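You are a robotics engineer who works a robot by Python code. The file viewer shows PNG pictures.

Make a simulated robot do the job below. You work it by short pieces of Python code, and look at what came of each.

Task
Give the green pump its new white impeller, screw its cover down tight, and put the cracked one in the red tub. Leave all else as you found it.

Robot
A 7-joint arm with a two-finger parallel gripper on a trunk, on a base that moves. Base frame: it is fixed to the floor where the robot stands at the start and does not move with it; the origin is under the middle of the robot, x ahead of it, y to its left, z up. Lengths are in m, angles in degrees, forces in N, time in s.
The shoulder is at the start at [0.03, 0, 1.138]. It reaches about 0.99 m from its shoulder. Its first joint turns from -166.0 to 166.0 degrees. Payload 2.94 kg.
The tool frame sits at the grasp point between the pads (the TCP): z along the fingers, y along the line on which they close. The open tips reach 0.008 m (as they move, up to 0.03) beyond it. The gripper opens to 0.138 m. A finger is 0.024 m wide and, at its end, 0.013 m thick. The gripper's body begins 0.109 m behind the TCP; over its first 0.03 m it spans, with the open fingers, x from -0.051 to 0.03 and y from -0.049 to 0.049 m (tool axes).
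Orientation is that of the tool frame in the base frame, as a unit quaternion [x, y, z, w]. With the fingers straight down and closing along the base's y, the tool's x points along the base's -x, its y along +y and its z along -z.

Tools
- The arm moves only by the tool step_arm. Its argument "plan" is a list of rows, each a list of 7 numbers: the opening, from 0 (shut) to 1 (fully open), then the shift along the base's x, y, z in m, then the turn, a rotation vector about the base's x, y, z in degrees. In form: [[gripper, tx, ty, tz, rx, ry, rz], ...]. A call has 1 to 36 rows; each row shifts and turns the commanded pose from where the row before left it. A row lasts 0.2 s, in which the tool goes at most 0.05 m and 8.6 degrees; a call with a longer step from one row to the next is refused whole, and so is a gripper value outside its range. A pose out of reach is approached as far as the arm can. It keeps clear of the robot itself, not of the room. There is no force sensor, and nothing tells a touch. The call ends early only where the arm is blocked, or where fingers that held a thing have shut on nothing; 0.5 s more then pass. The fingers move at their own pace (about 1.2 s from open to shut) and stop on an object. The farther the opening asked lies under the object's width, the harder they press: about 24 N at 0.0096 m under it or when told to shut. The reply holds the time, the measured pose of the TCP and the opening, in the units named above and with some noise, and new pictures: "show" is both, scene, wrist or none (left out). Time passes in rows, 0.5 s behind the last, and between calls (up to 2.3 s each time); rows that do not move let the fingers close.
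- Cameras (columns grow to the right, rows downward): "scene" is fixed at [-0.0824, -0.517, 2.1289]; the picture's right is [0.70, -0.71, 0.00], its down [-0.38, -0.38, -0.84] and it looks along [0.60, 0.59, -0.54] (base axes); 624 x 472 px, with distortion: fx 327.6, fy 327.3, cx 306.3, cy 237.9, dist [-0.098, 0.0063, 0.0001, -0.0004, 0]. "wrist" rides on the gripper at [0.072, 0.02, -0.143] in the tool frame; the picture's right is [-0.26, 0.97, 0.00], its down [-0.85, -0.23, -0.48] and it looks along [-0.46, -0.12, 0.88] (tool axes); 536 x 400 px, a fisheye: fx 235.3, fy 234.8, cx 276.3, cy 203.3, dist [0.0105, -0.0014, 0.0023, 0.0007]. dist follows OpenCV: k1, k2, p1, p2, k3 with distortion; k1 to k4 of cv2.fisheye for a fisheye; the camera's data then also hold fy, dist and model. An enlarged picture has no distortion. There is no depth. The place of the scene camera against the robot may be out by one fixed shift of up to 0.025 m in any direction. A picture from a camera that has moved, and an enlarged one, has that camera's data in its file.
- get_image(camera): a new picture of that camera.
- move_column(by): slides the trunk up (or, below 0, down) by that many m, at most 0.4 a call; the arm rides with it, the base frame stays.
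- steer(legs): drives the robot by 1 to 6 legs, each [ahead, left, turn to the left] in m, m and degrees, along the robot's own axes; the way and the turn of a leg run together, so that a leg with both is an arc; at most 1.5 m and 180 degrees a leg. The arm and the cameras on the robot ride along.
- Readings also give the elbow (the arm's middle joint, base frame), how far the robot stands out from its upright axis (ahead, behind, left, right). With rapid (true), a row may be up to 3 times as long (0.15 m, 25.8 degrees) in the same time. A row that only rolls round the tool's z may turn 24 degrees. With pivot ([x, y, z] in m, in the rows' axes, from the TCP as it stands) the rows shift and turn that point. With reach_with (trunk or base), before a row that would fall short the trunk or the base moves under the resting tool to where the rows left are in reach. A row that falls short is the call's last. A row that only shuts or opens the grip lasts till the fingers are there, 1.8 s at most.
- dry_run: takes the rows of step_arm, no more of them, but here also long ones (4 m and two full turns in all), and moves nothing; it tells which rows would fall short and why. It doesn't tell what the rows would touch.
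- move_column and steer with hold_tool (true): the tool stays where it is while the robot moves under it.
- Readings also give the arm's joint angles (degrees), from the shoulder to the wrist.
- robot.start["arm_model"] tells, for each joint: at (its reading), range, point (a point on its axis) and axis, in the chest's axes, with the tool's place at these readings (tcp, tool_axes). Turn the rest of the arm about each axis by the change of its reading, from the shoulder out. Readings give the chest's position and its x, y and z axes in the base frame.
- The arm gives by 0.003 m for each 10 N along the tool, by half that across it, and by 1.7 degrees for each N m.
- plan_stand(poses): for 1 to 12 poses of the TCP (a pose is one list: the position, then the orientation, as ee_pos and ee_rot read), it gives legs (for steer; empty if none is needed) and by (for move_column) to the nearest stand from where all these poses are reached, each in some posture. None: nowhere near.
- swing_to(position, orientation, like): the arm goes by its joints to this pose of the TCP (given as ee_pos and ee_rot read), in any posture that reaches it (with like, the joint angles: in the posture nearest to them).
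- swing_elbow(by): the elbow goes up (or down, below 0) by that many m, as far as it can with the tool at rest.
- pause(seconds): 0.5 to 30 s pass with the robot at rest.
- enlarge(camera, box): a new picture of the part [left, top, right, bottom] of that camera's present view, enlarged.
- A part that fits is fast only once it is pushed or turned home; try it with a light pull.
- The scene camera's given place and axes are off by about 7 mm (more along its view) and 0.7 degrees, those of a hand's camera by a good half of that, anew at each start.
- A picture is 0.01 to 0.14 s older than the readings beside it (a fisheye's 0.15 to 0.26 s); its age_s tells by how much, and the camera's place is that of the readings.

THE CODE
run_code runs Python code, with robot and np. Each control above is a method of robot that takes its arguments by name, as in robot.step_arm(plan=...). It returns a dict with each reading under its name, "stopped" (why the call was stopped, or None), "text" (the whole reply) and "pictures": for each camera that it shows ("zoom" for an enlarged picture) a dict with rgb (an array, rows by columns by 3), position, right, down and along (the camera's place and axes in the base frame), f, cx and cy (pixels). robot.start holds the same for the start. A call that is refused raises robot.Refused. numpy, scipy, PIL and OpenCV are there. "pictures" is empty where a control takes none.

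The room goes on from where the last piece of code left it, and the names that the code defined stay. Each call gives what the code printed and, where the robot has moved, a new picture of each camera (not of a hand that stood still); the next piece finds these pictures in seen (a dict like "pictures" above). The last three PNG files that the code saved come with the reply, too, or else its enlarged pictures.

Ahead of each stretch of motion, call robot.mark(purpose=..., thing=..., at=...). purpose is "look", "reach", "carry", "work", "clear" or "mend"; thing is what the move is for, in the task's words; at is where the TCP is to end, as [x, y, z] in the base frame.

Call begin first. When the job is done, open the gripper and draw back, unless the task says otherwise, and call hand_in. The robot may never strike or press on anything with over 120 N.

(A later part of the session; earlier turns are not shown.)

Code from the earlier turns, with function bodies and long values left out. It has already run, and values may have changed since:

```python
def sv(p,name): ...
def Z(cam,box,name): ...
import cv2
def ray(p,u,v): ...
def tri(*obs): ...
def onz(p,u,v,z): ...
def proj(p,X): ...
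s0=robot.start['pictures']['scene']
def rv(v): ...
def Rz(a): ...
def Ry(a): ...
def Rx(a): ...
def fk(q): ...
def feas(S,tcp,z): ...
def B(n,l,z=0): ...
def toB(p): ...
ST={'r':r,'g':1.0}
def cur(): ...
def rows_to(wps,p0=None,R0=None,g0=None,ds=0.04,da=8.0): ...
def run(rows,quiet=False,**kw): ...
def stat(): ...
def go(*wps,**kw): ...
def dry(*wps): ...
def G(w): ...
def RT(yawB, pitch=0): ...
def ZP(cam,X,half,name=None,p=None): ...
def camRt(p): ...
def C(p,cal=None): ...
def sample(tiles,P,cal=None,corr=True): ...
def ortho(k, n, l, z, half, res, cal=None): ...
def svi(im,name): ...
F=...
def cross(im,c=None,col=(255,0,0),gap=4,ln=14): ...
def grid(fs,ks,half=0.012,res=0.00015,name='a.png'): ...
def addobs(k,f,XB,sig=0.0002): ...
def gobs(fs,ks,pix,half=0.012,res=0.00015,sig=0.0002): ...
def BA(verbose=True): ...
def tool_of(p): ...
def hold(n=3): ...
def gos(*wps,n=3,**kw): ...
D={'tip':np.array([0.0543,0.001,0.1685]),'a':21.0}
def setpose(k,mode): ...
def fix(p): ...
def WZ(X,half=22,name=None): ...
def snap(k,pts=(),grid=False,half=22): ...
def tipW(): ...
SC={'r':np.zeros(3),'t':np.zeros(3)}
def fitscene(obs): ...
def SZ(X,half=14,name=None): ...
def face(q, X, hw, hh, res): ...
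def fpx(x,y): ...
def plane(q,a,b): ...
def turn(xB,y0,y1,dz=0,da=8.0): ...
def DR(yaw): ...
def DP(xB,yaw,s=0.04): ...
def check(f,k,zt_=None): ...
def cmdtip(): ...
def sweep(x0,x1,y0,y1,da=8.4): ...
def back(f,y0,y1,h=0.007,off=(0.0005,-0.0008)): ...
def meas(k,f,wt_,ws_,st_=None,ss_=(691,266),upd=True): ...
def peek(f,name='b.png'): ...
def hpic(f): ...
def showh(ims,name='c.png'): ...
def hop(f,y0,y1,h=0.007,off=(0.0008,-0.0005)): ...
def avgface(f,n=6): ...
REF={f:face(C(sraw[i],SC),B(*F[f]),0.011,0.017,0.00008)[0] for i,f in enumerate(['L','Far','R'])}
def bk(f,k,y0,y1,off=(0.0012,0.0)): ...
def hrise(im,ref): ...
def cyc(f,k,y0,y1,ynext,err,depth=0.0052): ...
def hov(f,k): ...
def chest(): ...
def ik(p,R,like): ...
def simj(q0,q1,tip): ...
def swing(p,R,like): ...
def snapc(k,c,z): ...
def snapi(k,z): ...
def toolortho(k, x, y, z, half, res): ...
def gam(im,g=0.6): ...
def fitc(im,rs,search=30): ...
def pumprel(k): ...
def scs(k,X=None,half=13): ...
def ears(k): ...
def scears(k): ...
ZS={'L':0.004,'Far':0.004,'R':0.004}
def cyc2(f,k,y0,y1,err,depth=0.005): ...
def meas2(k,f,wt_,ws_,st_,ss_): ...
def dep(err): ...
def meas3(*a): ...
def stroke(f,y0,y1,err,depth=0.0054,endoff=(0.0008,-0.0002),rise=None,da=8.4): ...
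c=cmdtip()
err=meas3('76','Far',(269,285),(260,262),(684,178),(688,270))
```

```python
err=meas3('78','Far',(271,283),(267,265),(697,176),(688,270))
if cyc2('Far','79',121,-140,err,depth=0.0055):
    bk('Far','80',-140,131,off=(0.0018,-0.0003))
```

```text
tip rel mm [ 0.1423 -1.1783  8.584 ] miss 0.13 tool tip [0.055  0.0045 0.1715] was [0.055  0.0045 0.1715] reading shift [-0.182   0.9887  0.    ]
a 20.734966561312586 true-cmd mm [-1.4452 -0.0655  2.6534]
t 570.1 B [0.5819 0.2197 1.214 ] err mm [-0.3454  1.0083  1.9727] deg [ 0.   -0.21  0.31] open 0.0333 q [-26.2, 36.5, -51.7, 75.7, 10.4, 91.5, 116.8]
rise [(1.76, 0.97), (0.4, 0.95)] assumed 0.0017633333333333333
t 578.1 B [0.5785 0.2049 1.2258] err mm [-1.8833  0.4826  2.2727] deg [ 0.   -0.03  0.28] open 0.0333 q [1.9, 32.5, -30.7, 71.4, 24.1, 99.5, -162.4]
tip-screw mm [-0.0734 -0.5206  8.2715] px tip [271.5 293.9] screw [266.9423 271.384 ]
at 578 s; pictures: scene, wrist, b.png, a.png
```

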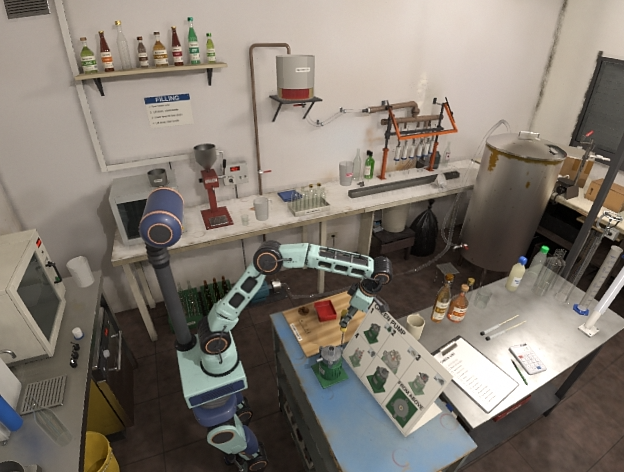

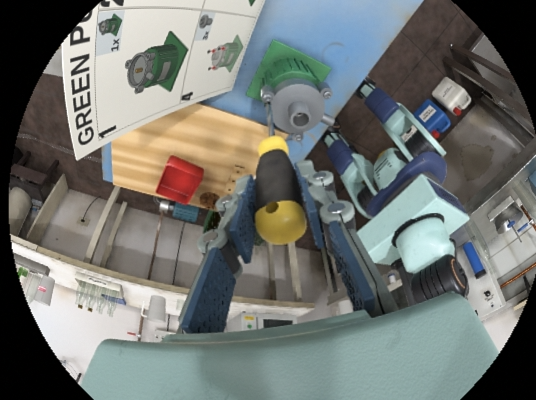

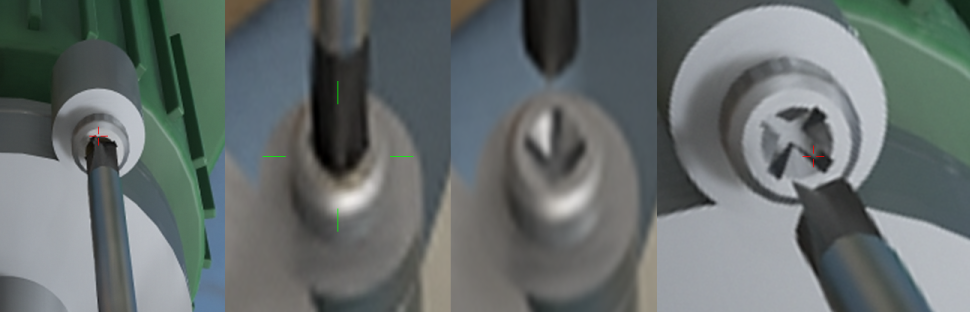

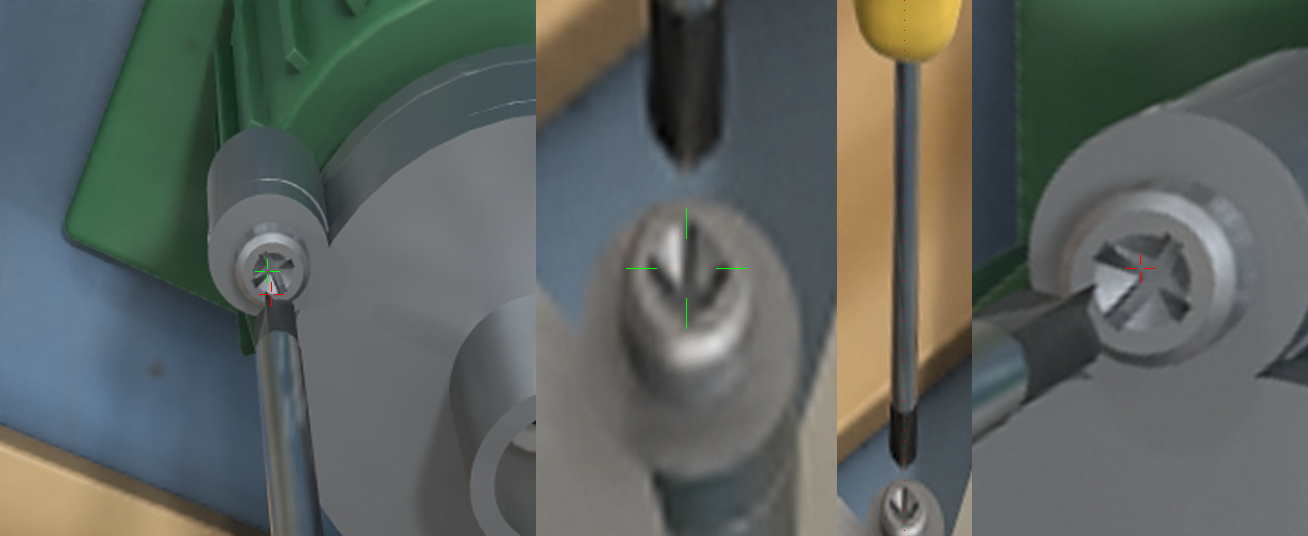

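```python
err=meas3('80','Far',(273,296),(273,272.5),(686,166),(688,270))
if cyc2('Far','81',132,-150,err,depth=0.0055):
    bk('Far','82',-150,121,off=(0.0018,-0.0003))
```

```text
tip rel mm [0.221  0.3417 7.599 ] miss 0.41 tool tip [0.0545 0.0045 0.1724] was [0.0547 0.0046 0.1715] reading shift [0.8571 0.226  0.    ]
a 20.533529548227154 true-cmd mm [-1.2878  0.5049  1.4913]
t 586.4 B [0.5829 0.2156 1.2146] err mm [-0.531  -1.1281  3.4318] deg [-0.05 -0.44  0.21] open 0.0333 q [-24.9, 39.4, -55.1, 73.2, 15.6, 95.1, 122.7]
rise [(0.96, 0.97), (0.4, 0.96)] assumed 0.00098
t 594.3 B [0.5783 0.2043 1.2248] err mm [-0.6198 -0.0608  2.1318] deg [ 0.34 -0.03  0.46] open 0.0333 q [0.6, 31.2, -34.0, 74.6, 27.4, 97.5, -155.5]
tip-screw mm [0.8848 0.4258 8.1879] px tip [263.3 306.2] screw [267.5179 279.3612]
at 594 s; pictures: scene, wrist, b.png, a.png
```

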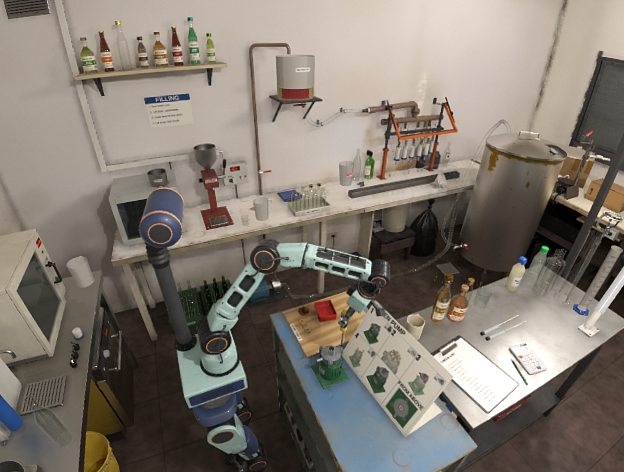

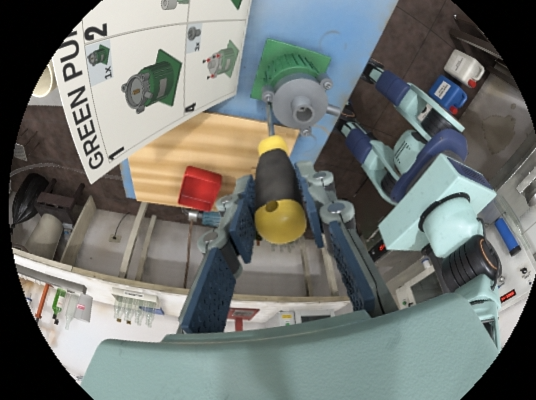

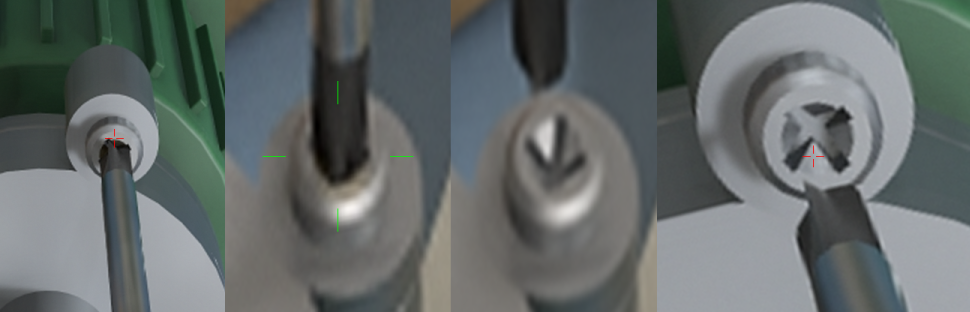

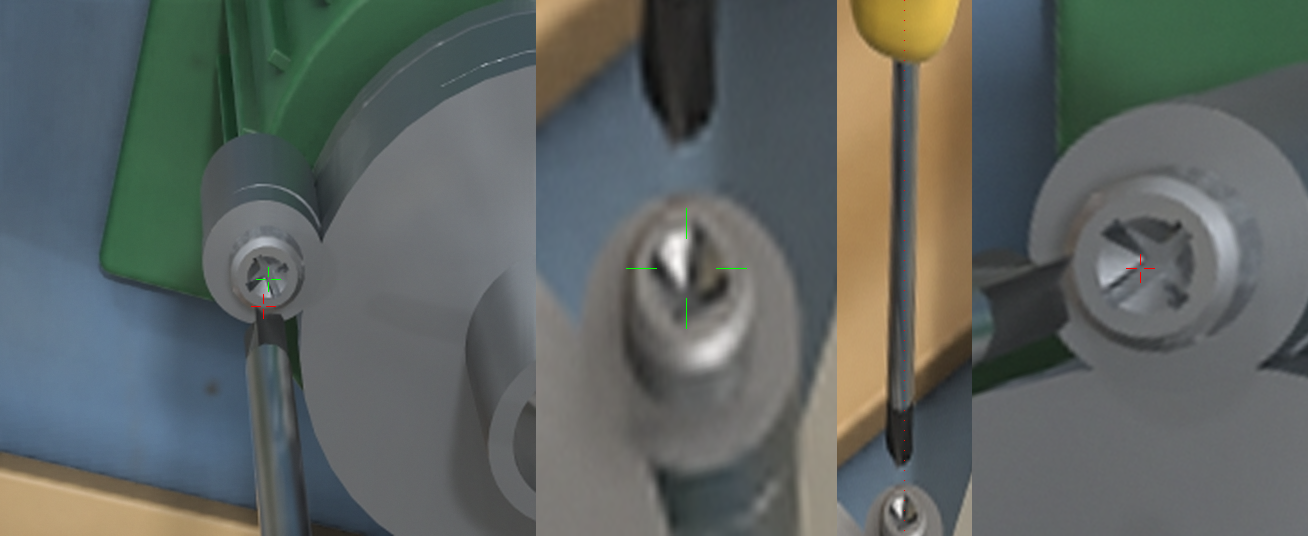

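```python
err=meas3('82','Far',(263,308),(267.5,277),(678,141),(688,270))
if cyc2('Far','83',122,-135,err,depth=0.0053):
    r=hop('R',-135,110,h=0.006,off=(0.0016,-0.0005)); hov('R','84')
```

```text
tip rel mm [0.5188 1.6215 7.798 ] miss 0.9 tool tip [0.054  0.0044 0.1722] was [0.0545 0.0045 0.1715] reading shift [-0.0911  0.3206  0.    ]
a 20.36590805359649 true-cmd mm [-1.2696  1.6992  1.7213]
t 602.2 B [0.5809 0.2188 1.2132] err mm [-0.2352  0.1077  2.596 ] deg [ 0.02 -0.1   0.41] open 0.0333 q [-30.7, 37.6, -58.3, 78.0, 13.1, 89.6, 109.7]
rise [(0.32, 0.99), (0.4, 0.98)] assumed 0.00026611111111111106
t 609.6 B [0.5074 0.165  1.2275] err mm [0.0203 1.2837 2.3829] deg [0.11 0.14 0.12] open 0.0333 q [-97.3, -48.4, -90.6, 88.6, -28.2, 93.9, -103.5]
tip-screw mm [0.5973 0.8595 8.398 ] px tip [272.7 308. ] screw [274.5432 276.4187]
at 610 s; pictures: scene, wrist, b.png, a.png
```

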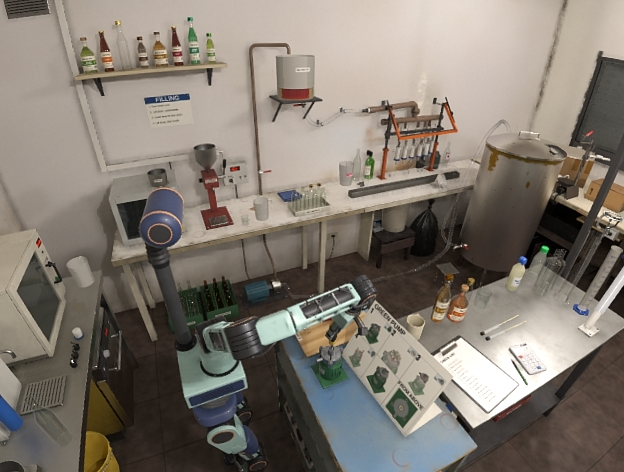

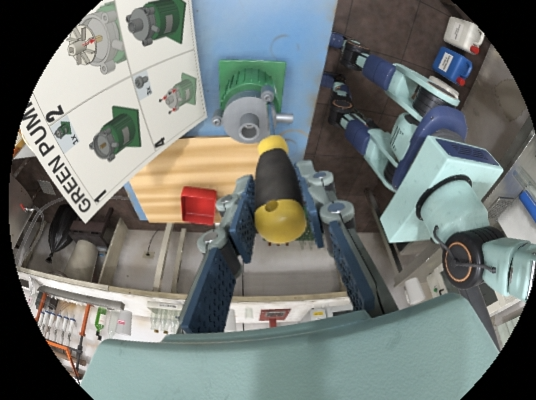

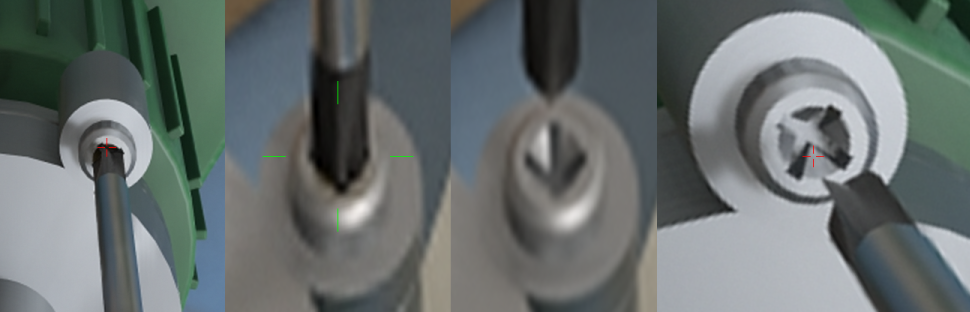

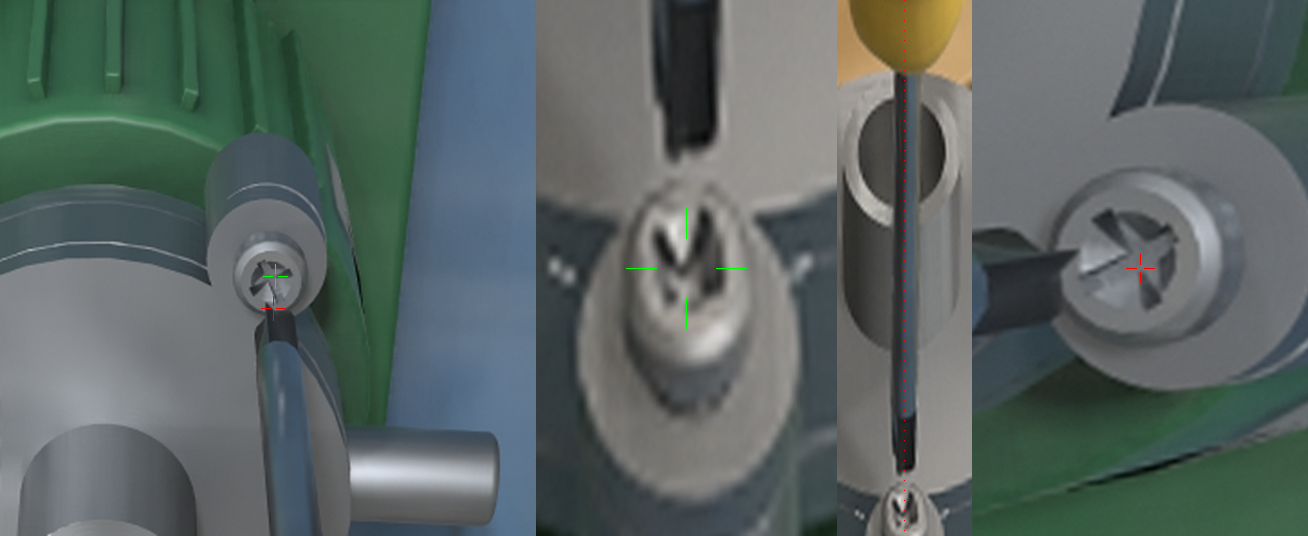

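```python
ZS['R']=0.00328
err=meas3('84','R',(272,308),(270,281),(686,152),(689,266))
robot.mark(purpose='work',thing='screw in the right cover screw',at=DP(F['R'],-170)[0].tolist())
if cyc2('R','85',110,-170,err,depth=0.0056):
    bk('R','86',-170,101,off=(0.0018,-0.0012))
```

```text
tip rel mm [0.0344 0.2741 8.5822] miss 0.34 tool tip [0.0544 0.0044 0.1714] was [0.0545 0.0044 0.1715] reading shift [-0.6072 -0.6869  0.    ]
a 20.27447113909258 true-cmd mm [-1.6638  0.7649  2.5886]
t 618.0 B [0.5136 0.1735 1.2159] err mm [-0.2587  0.4113  3.1658] deg [-0.22 -0.19  0.31] open 0.0333 q [-14.6, 27.4, -43.7, 84.6, 7.3, 92.0, 140.4]
rise [(2.56, 0.97), (0.56, 0.97)] assumed 0.002502222222222222
t 625.8 B [0.5054 0.1631 1.2256] err mm [-1.2486  0.4543  1.2658] deg [ 0.3  -0.06  0.2 ] open 0.0333 q [-93.7, -44.6, -92.6, 91.3, -24.1, 88.8, -99.0]
tip-screw mm [ 0.2737 -0.2917  7.3125] px tip [272.  297.8] screw [271.7902 277.0664]
at 626 s; pictures: scene, wrist, b.png, a.png
```

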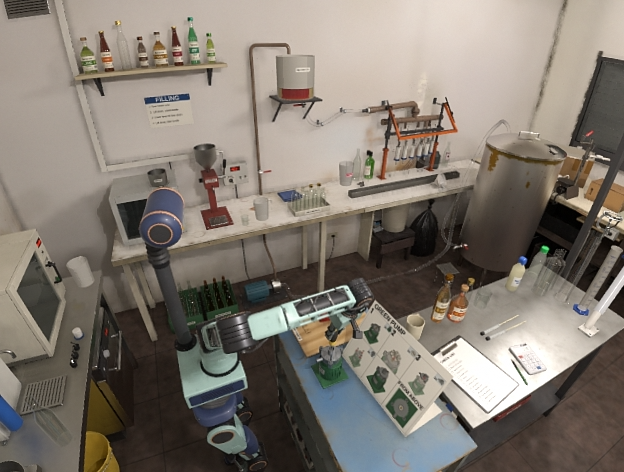

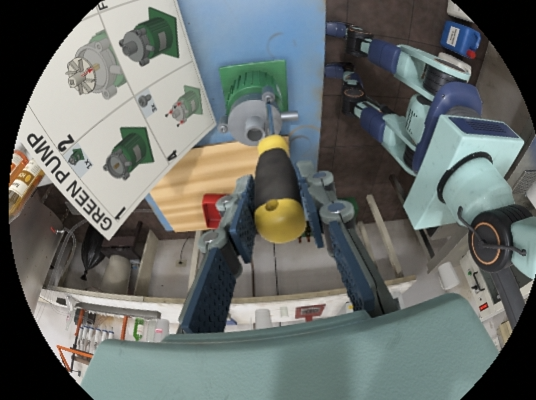

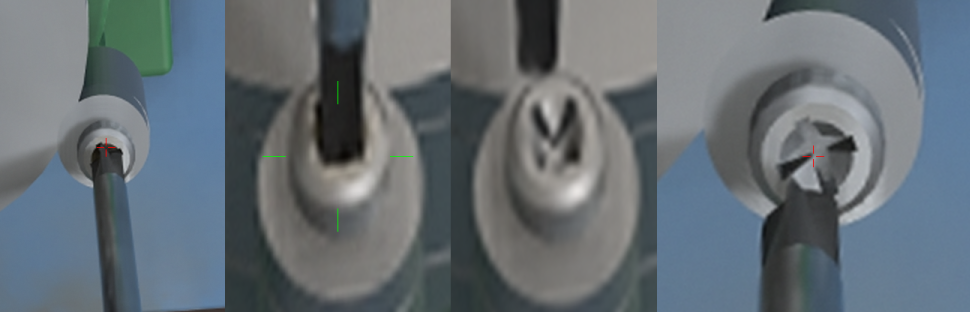

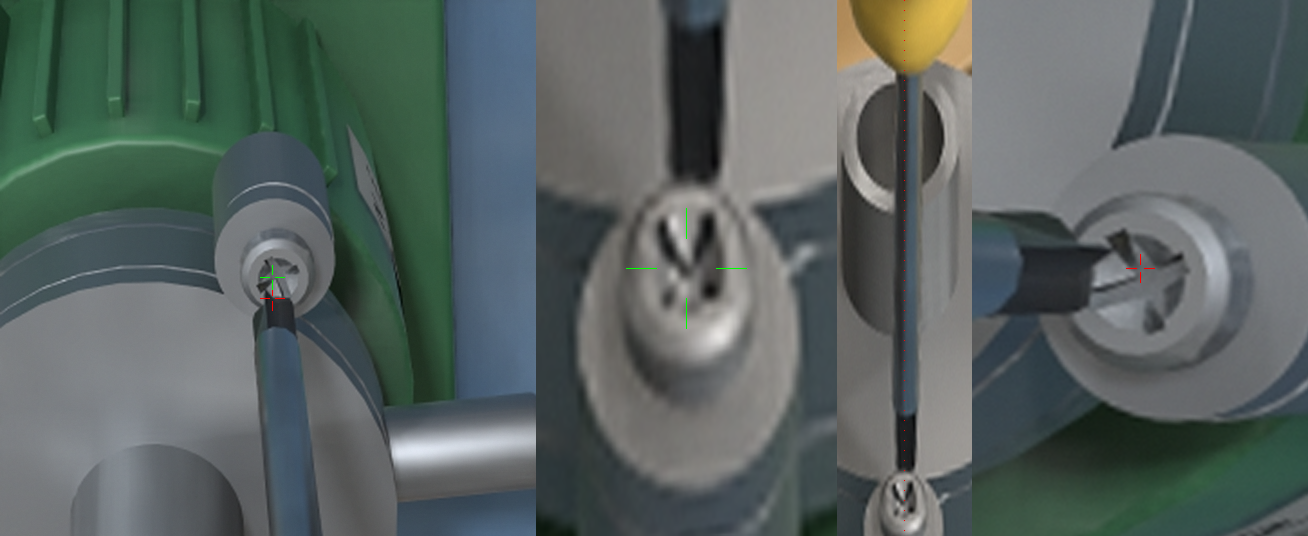

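```python
err=meas3('86','R',(271,294),(278,277),(696,178),(689,266))
if cyc2('R','87',101,-160,err,depth=0.0056):
    bk('R','88',-160,111,off=(0.0018,-0.0012))
```

```text
tip rel mm [1.0973 0.1879 5.6634] miss 0.73 tool tip [0.0546 0.0044 0.1732] was [0.055  0.0044 0.1715] reading shift [ 0.8897 -0.0696  0.    ]
a 20.33712275468906 true-cmd mm [-0.7946  1.8523 -0.1617]
t 633.9 B [0.5119 0.1735 1.216 ] err mm [-2.2677 -0.5471  3.8246] deg [-0.01 -0.15 -0.04] open 0.0333 q [-14.1, 24.9, -39.3, 86.3, 2.6, 89.8, 135.1]
rise [(2.16, 0.98), (0.56, 0.97)] assumed 0.0017772222222222221
at 635 s; pictures: scene, wrist, b.png
```

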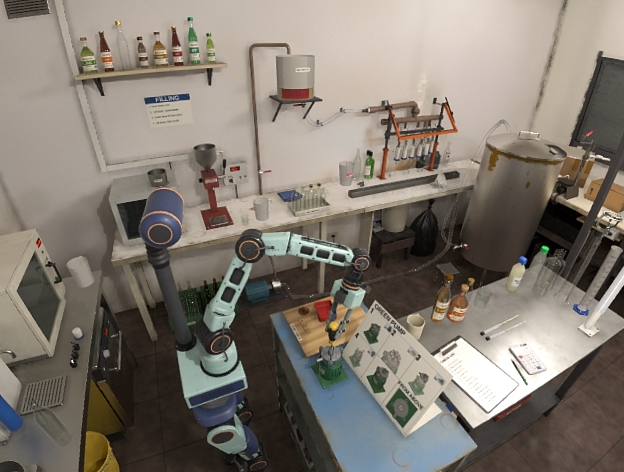

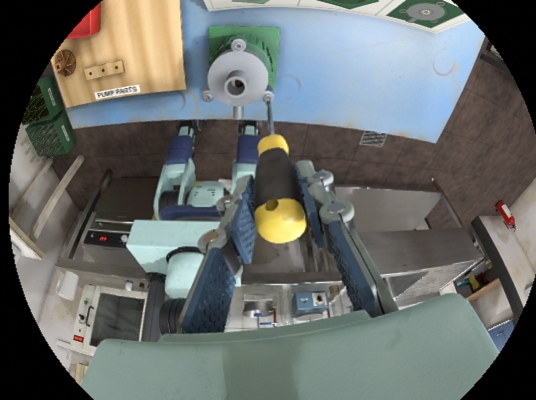

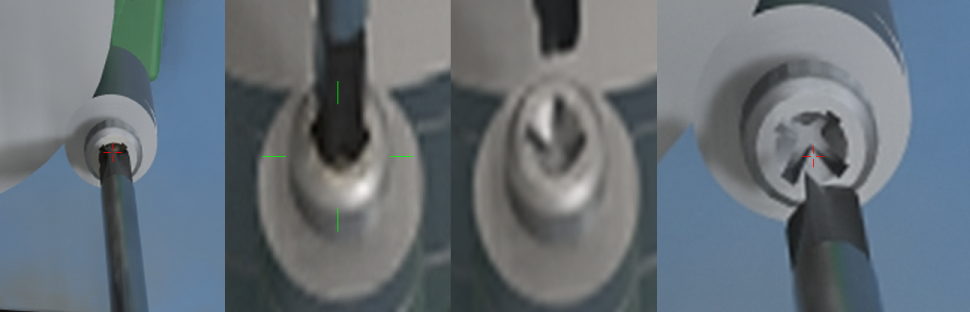

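```python
ZS['R']=0.00213
def stroke(f,y0,y1,err,depth=0.0054,endoff=(0.0012,-0.0002),rise=None,da=8.4,ramp=0.0010):
    top=F[f]+[0,0,ZS[f]]; e=-np.array([err[0],err[1],0]); dz=(y1-y0)/360*0.001 if rise is None else rise
    bl=D['tip']-D['ref']; n=int(np.ceil(abs(y1-y0)/da))
    def bias(y,s):
        b=toB(DR(y)@(bl*[1,1,0]))*s; b[2]=0; return b
    run(rows_to([DP(top+e+[0,0,0.002],y0),DP(top+e+[0,0,-0.0032],y0,0.0028)]),quiet=True)
    W=[DP(top+e+bias(y0,0.5)+[0,0,-depth],y0)]
    for i in range(1,n+1):
        y=y0+(y1-y0)*i/n; s=min(1,abs(y-y0)/120)
        W.append(DP(top+e*(1-s)+np.array([*endoff,0])*s+bias(y,min(1,0.5+s))+[0,0,-depth-ramp*s+dz*i/n],y))
    r=run(rows_to(W,da=8.55)); ZS[f]+=dz; return r
def meas3(*a):
    err=meas2(*a); rz=cur()[0][2]-ST['p'][2]; dz=max(0,(err[2]+rz)/2-0.0007); ST['p']=ST['p']+[0,0,dz]; err[2]-=dz; return err
bk('R','88',-160,135,off=(0.0018,-0.0012))
```

```text
t 642.8 B [0.5109 0.1638 1.2285] err mm [-0.5904 -1.3472  4.3718] deg [ 0.16 -0.12 -0.05] open 0.0333 q [-105.6, -48.2, -95.1, 83.0, -30.5, 101.7, -126.0]
tip-screw mm [ 1.9031 -2.0509 10.3895] px tip [270.5 283.1] screw [272.2545 270.4462]
at 643 s; pictures: scene, wrist, a.png
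```

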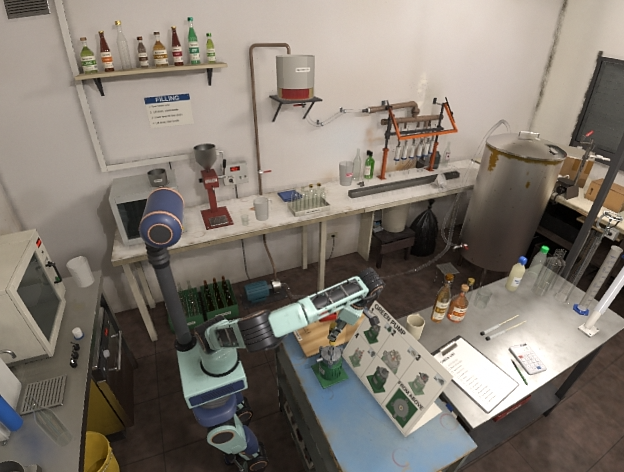

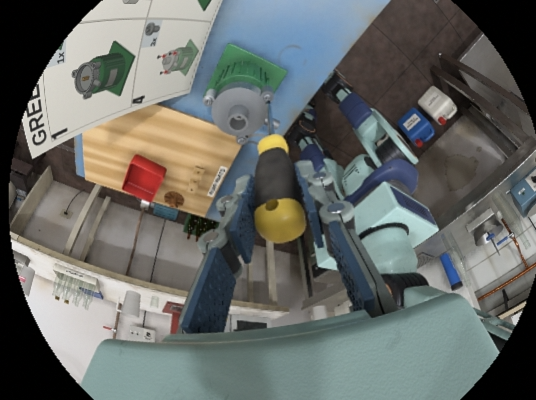

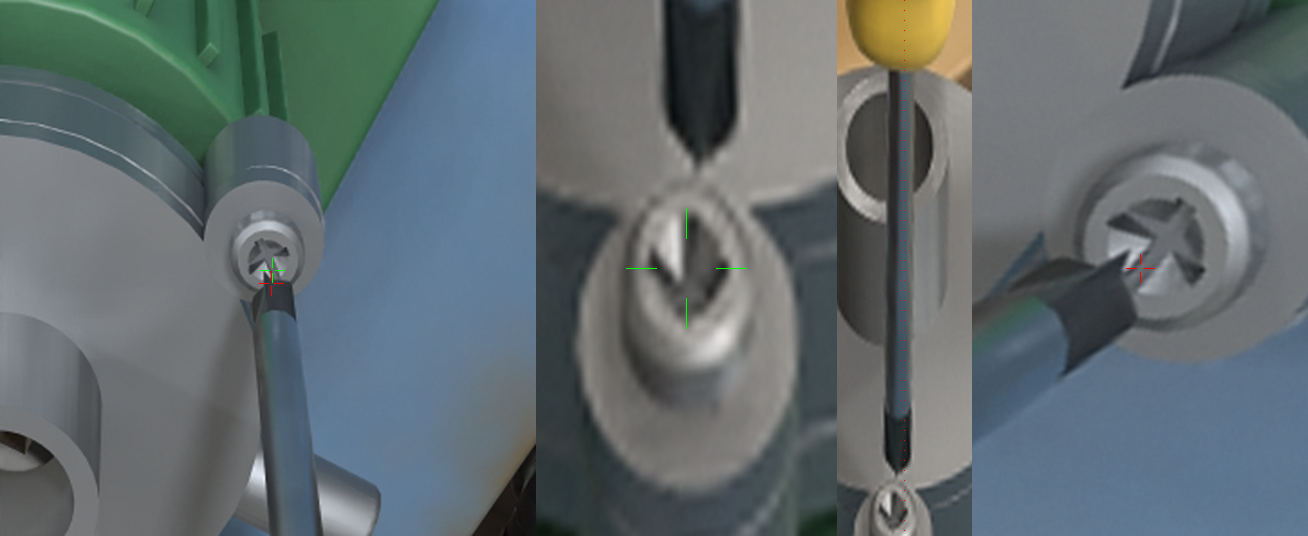

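```python
err=meas3('88','R',(270.5,280),(268,258.5),(701,163),(689,266))
if cyc2('R','89',137,-150,err,depth=0.0054):
    bk('R','90',-150,121,off=(0.0018,-0.0012))
```

```text
tip rel mm [ 0.4839 -0.8796  9.0714] miss 0.25 tool tip [0.0555 0.0045 0.1727] was [0.0554 0.0045 0.1715] reading shift [-1.3608  1.1959  0.    ]
a 20.35964998086583 true-cmd mm [-1.4906  0.65    3.2067]
t 651.7 B [0.5117 0.1755 1.2146] err mm [-2.2639 -0.0179  3.5372] deg [ 0.03 -0.27 -0.03] open 0.0327 q [-14.6, 22.7, -36.7, 88.8, -1.0, 86.7, 128.8]
rise [(1.36, 0.98), (0.56, 0.97)] assumed 0.0013327777777777778
t 660.0 B [0.5074 0.1645 1.2253] err mm [-1.6056  0.667   1.8372] deg [-0.05 -0.23 -0.07] open 0.0327 q [-101.4, -43.3, -98.8, 86.6, -24.0, 94.6, -118.2]
tip-screw mm [ 0.8095 -1.0222  7.8304] px tip [271.  290.9] screw [272.5271 275.4939]
at 660 s; pictures: scene, wrist, b.png, a.png
```

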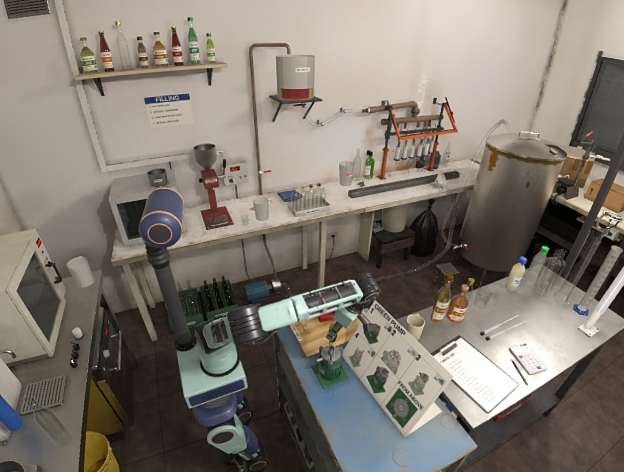

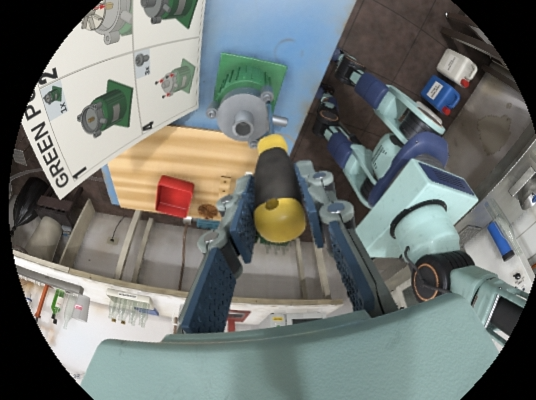

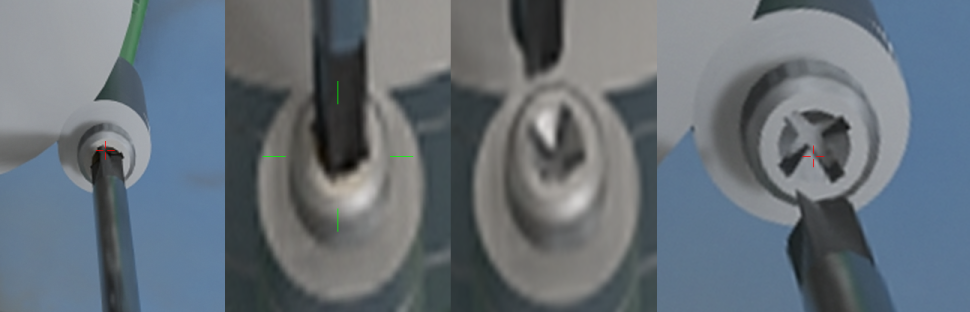

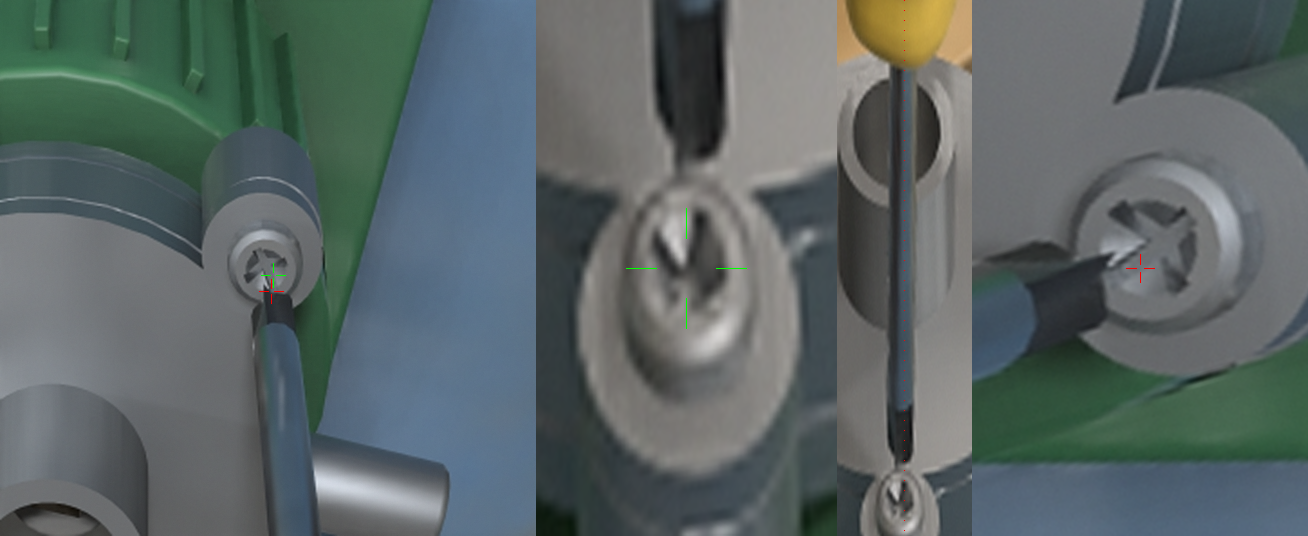

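```python
err=meas3('90','R',(269,290),(266,269),(691,163),(689,266))
if cyc2('R','91',121,-165,err,depth=0.0054):
    bk('R','92',-165,106,off=(0.0018,-0.0012))
WZ(cur()[0],50,'c.png');
```

```text
tip rel mm [ 0.0155 -0.5706  8.6732] miss 0.4 tool tip [0.0554 0.0043 0.1706] was [0.0556 0.0043 0.1715] reading shift [-1.1395  0.6455  0.    ]
a 20.319615730666698 true-cmd mm [-2.0803  0.6552  2.7309]
t 668.7 B [0.5129 0.1737 1.2134] err mm [-1.5776  0.06    3.0674] deg [-0.22 -0.25 -0.36] open 0.0327 q [-14.3, 26.2, -41.5, 85.8, 5.1, 90.5, 138.2]
rise [(0.56, 0.99), (0.56, 0.98)] assumed 0.0005383333333333334
t 676.6 B [0.5048 0.1651 1.2251] err mm [-1.8405  1.7556  2.3674] deg [ 0.07  0.02 -0.25] open 0.0327 q [-95.4, -42.5, -95.7, 90.6, -22.2, 89.2, -104.8]
tip-screw mm [-0.6564 -0.0433  8.3761] px tip [278.2 300.2] screw [271.058  275.0234]
at 677 s; pictures: scene, wrist, b.png, a.png, c.png
```

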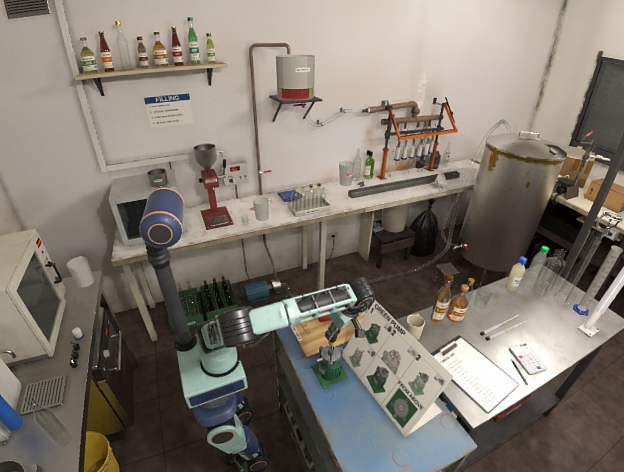

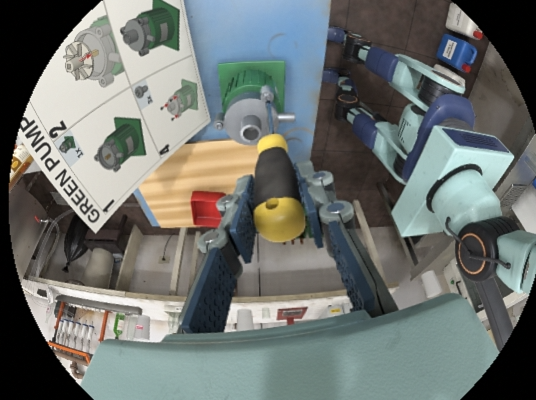

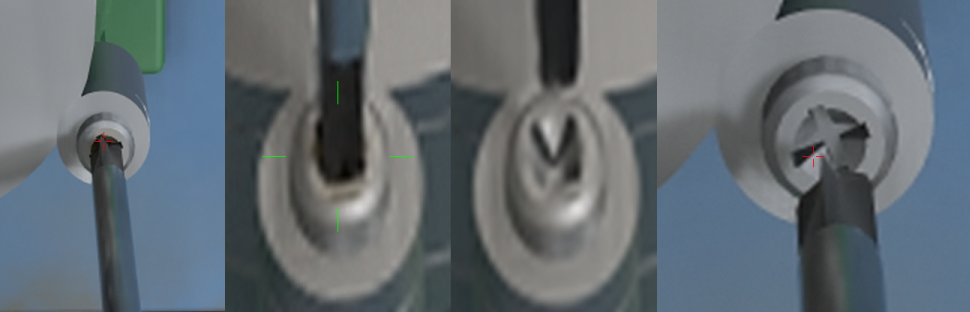

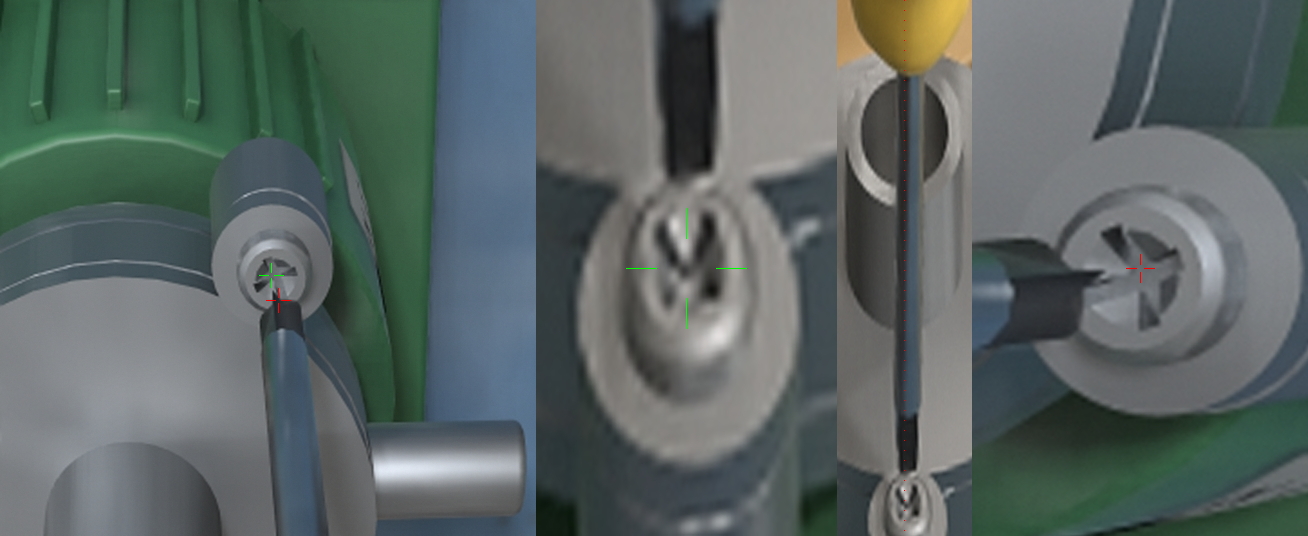

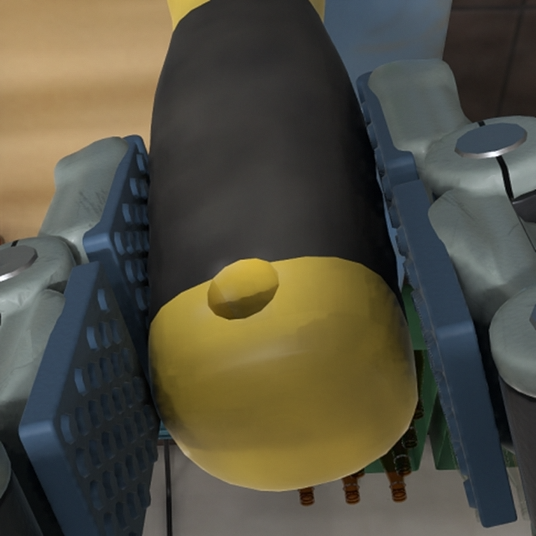

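```python
err=meas3('92','R',(278,298),(275,276),(688,174),(689,266)); D['a']=19.5
robot.mark(purpose='work',thing='tighten the right cover screw',at=DP(F['R'],-100)[0].tolist())
TL=[]
def tlook(f,y):
    g=WZ(cur()[0],50)['rgb'][200:440,130:430]
    snap('t',pts=[B(*F[f])],half=12); o=ortho('t',*F[f],0.0072,0.00006)[:240]
    im=avgface(f,2); h=hrise(im,REF[f]); sc=ZP('scene',B(*F[f]),14,p=C(s0,SC)); s_,_=face(C(sc,SC),B(*F[f]),0.011,0.017,0.017/120)
    TL.append(np.hstack([gam(g,.7),gam(o,.8),s_[:240]])); print('yaw',y,'rise',h[0]); svi(np.vstack(TL[-3:]),'a.png')
tlook('R',104)
r=stroke('R',104,-76,err,depth=0.0056); tlook('R',-76)
def nip(f,y0,y1,dz=0.0004):
    c=cmdtip(); run(rows_to([DP(c-[0,0,dz],y0)]+sweep(c-[0,0,dz],c-[0,0,dz],y0,y1,da=5),da=8.55)+hold(1)); tlook(f,y1)
nip('R',-76,-96)
```

```text
tip rel mm [-0.1142 -0.083   7.503 ] miss 0.06 tool tip [0.0558 0.0043 0.1724] was [0.0559 0.0043 0.1715] reading shift [ 0.565  -0.1423  0.    ]
a 20.308866854136124 true-cmd mm [-1.9371  1.3806  1.6007]
yaw 104 rise (0.48, 0.98)
t 682.6 B [0.503  0.1793 1.2134] err mm [-1.1063  0.6292  3.5861] deg [ 0.02 -0.51 -0.21] open 0.0323 q [-21.0, 1.4, -30.2, 112.2, -20.2, 61.4, 76.3]
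yaw -76 rise (0.0, 0.99)
t 684.1 B [0.5056 0.1785 1.2132] err mm [-0.4504 -0.2589  3.7861] deg [-0.36 -0.78 -0.38] open 0.0323 q [-20.5, 6.9, -31.0, 106.6, -17.1, 67.9, 92.9]
yaw -96 rise (0.0, 0.99)
at 684 s; pictures: scene, wrist, a.png
```

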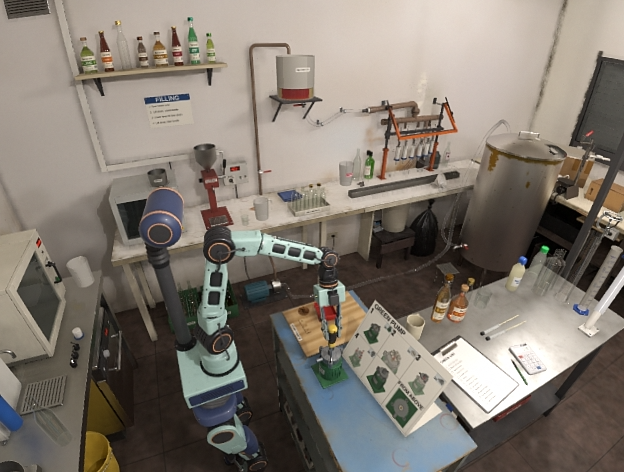

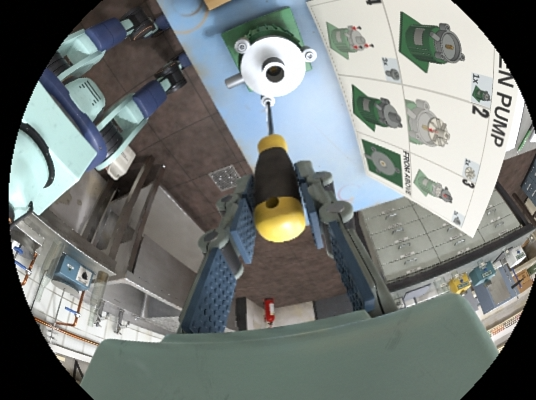

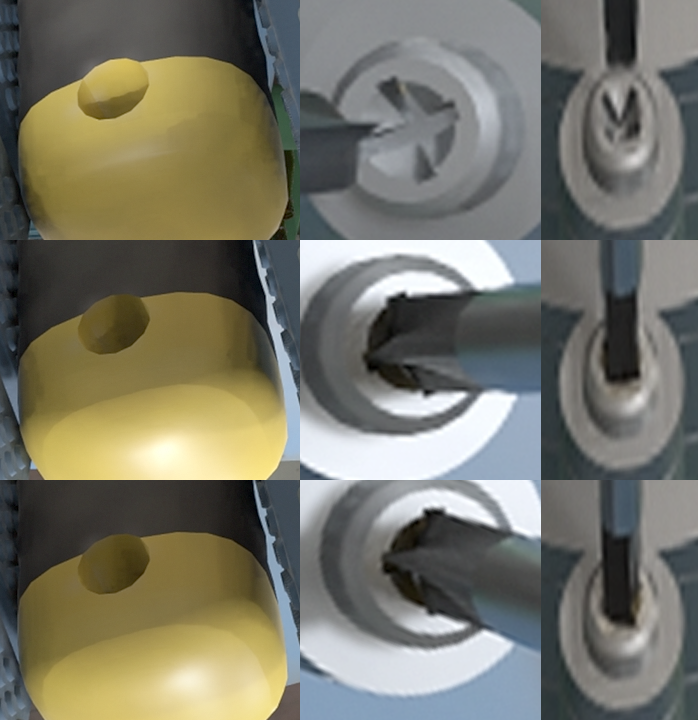

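```python
def holeshift(a,b):
    ga=cv2.GaussianBlur(cv2.cvtColor(a[:,:300],cv2.COLOR_RGB2GRAY),(0,0),1.2);gb=cv2.GaussianBlur(cv2.cvtColor(b[:,:300],cv2.COLOR_RGB2GRAY),(0,0),1.2)
    m=cv2.matchTemplate(gb,ga[40:125,65:160],cv2.TM_CCOEFF_NORMED); y,x=np.unravel_index(m.argmax(),m.shape); return int(x-65),int(y-40),round(float(m.max()),2)
def nipto(f,y,n=3,step=15):
    z0=cur()[0][2]
    for i in range(n):
        nip(f,y,y-step,dz=0.0002); y-=step; hs=holeshift(TL[-2],TL[-1]); print(hs)
        if abs(hs[0])>=4 or cur()[0][2]-z0>0.0009 or ST['r']['stopped']: break
    return y
y=nipto('R',-96)
```

```text
t 685.5 B [0.5048 0.1784 1.2134] err mm [-2.1247  0.7779  4.1861] deg [-0.49 -0.9   0.07] open 0.0323 q [-19.8, 11.1, -32.4, 102.1, -13.6, 72.7, 103.5]
yaw -111 rise (0.0, 0.99)
(0, 1, 0.98)
t 686.6 B [0.5076 0.1769 1.2132] err mm [-0.6526 -0.6875  4.1861] deg [-0.27 -0.48  0.11] open 0.0323 q [-21.1, 16.2, -37.7, 97.0, -8.0, 77.9, 112.1]
yaw -126 rise (0.0, 0.98)
(1, 0, 0.92)
t 687.7 B [0.5075 0.1763 1.2133] err mm [-1.2914 -0.0257  4.4861] deg [-0.56 -0.71  0.59] open 0.0323 q [-19.7, 19.6, -39.7, 93.4, -3.4, 82.0, 121.9]
yaw -141 rise (0.0, 0.99)
(1, 0, 0.95)
at 688 s; pictures: scene, wrist, a.png
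```

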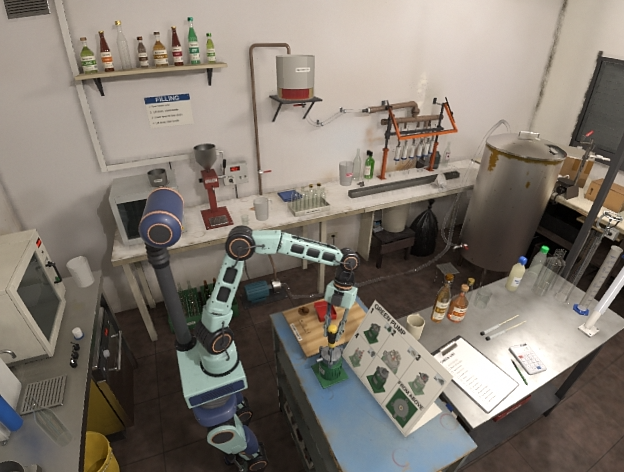

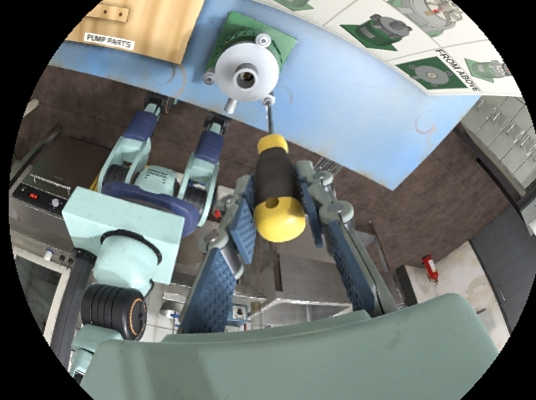

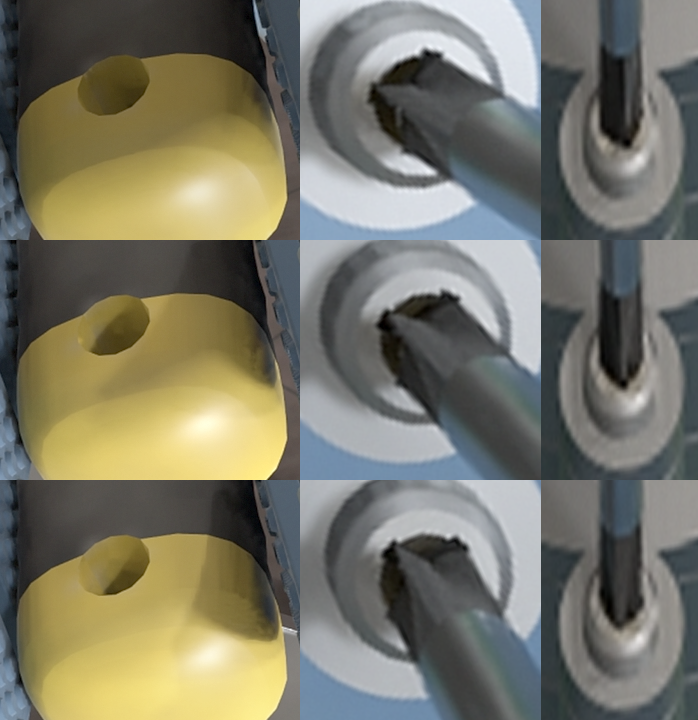

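```python
y=nipto('R',y,n=3,step=14)
```

```text
t 688.7 B [0.5083 0.175  1.2139] err mm [-1.126  -0.3963  5.2861] deg [-0.17 -0.44  1.17] open 0.0323 q [-17.5, 23.0, -41.7, 89.7, 1.5, 86.3, 130.1]
yaw -155 rise (0.0, 0.99)
(0, 1, 0.95)
t 689.9 B [0.5079 0.1744 1.2137] err mm [-1.3864  0.3079  5.2861] deg [-0.62 -0.48  0.69] open 0.0333 q [-15.8, 25.5, -43.9, 87.3, 6.5, 89.6, 139.8]
yaw -169 rise (0.0, 0.99)
(-10, 0, 0.97)
at 690 s; pictures: scene, wrist, a.png
```

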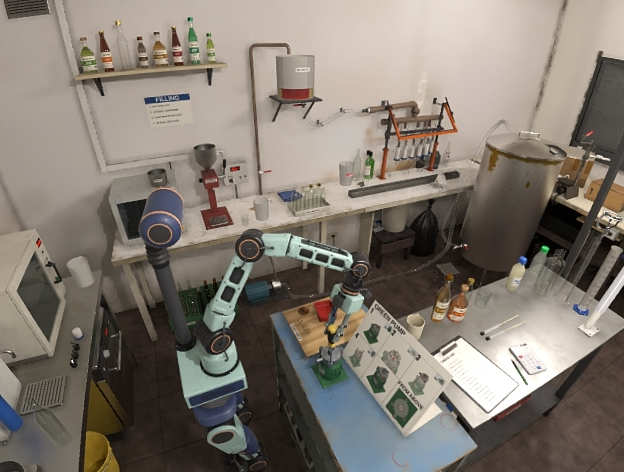

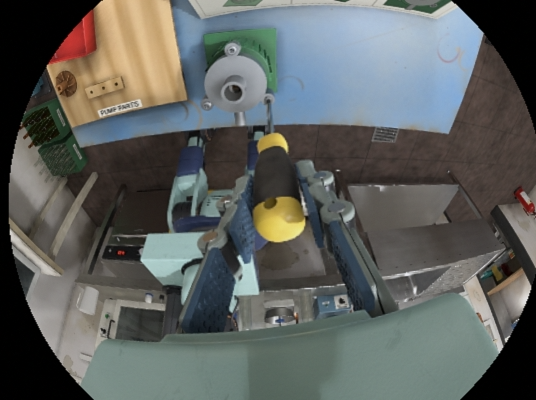

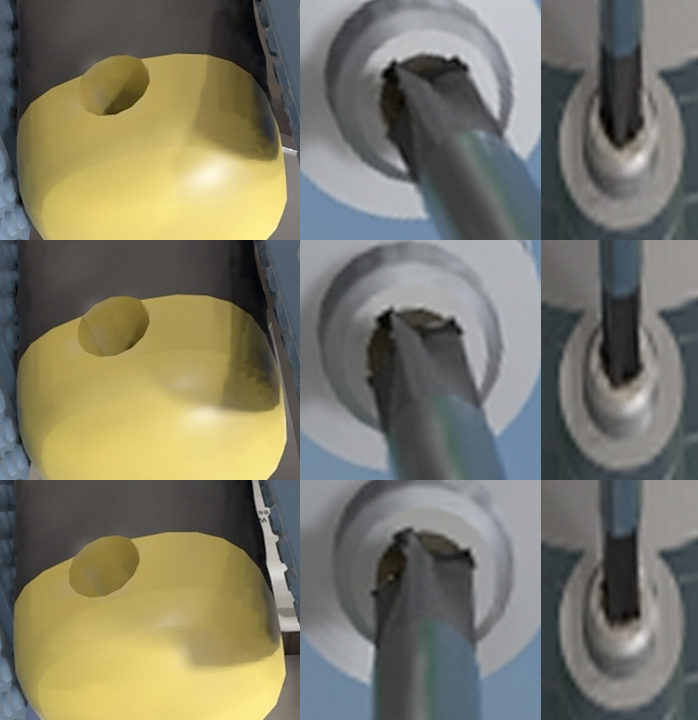

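```python
y=nipto('R',y,n=1,step=13)
```

```text
t 691.0 B [0.5076 0.1727 1.212 ] err mm [-1.9305 -0.2467  3.7861] deg [-0.44 -0.41  0.48] open 0.0341 q [-14.0, 27.4, -46.0, 85.8, 11.2, 92.2, 148.7]
yaw -182 rise (-0.08, 0.99)
(-32, -3, 0.84)
at 691 s; pictures: scene, wrist, a.png
```

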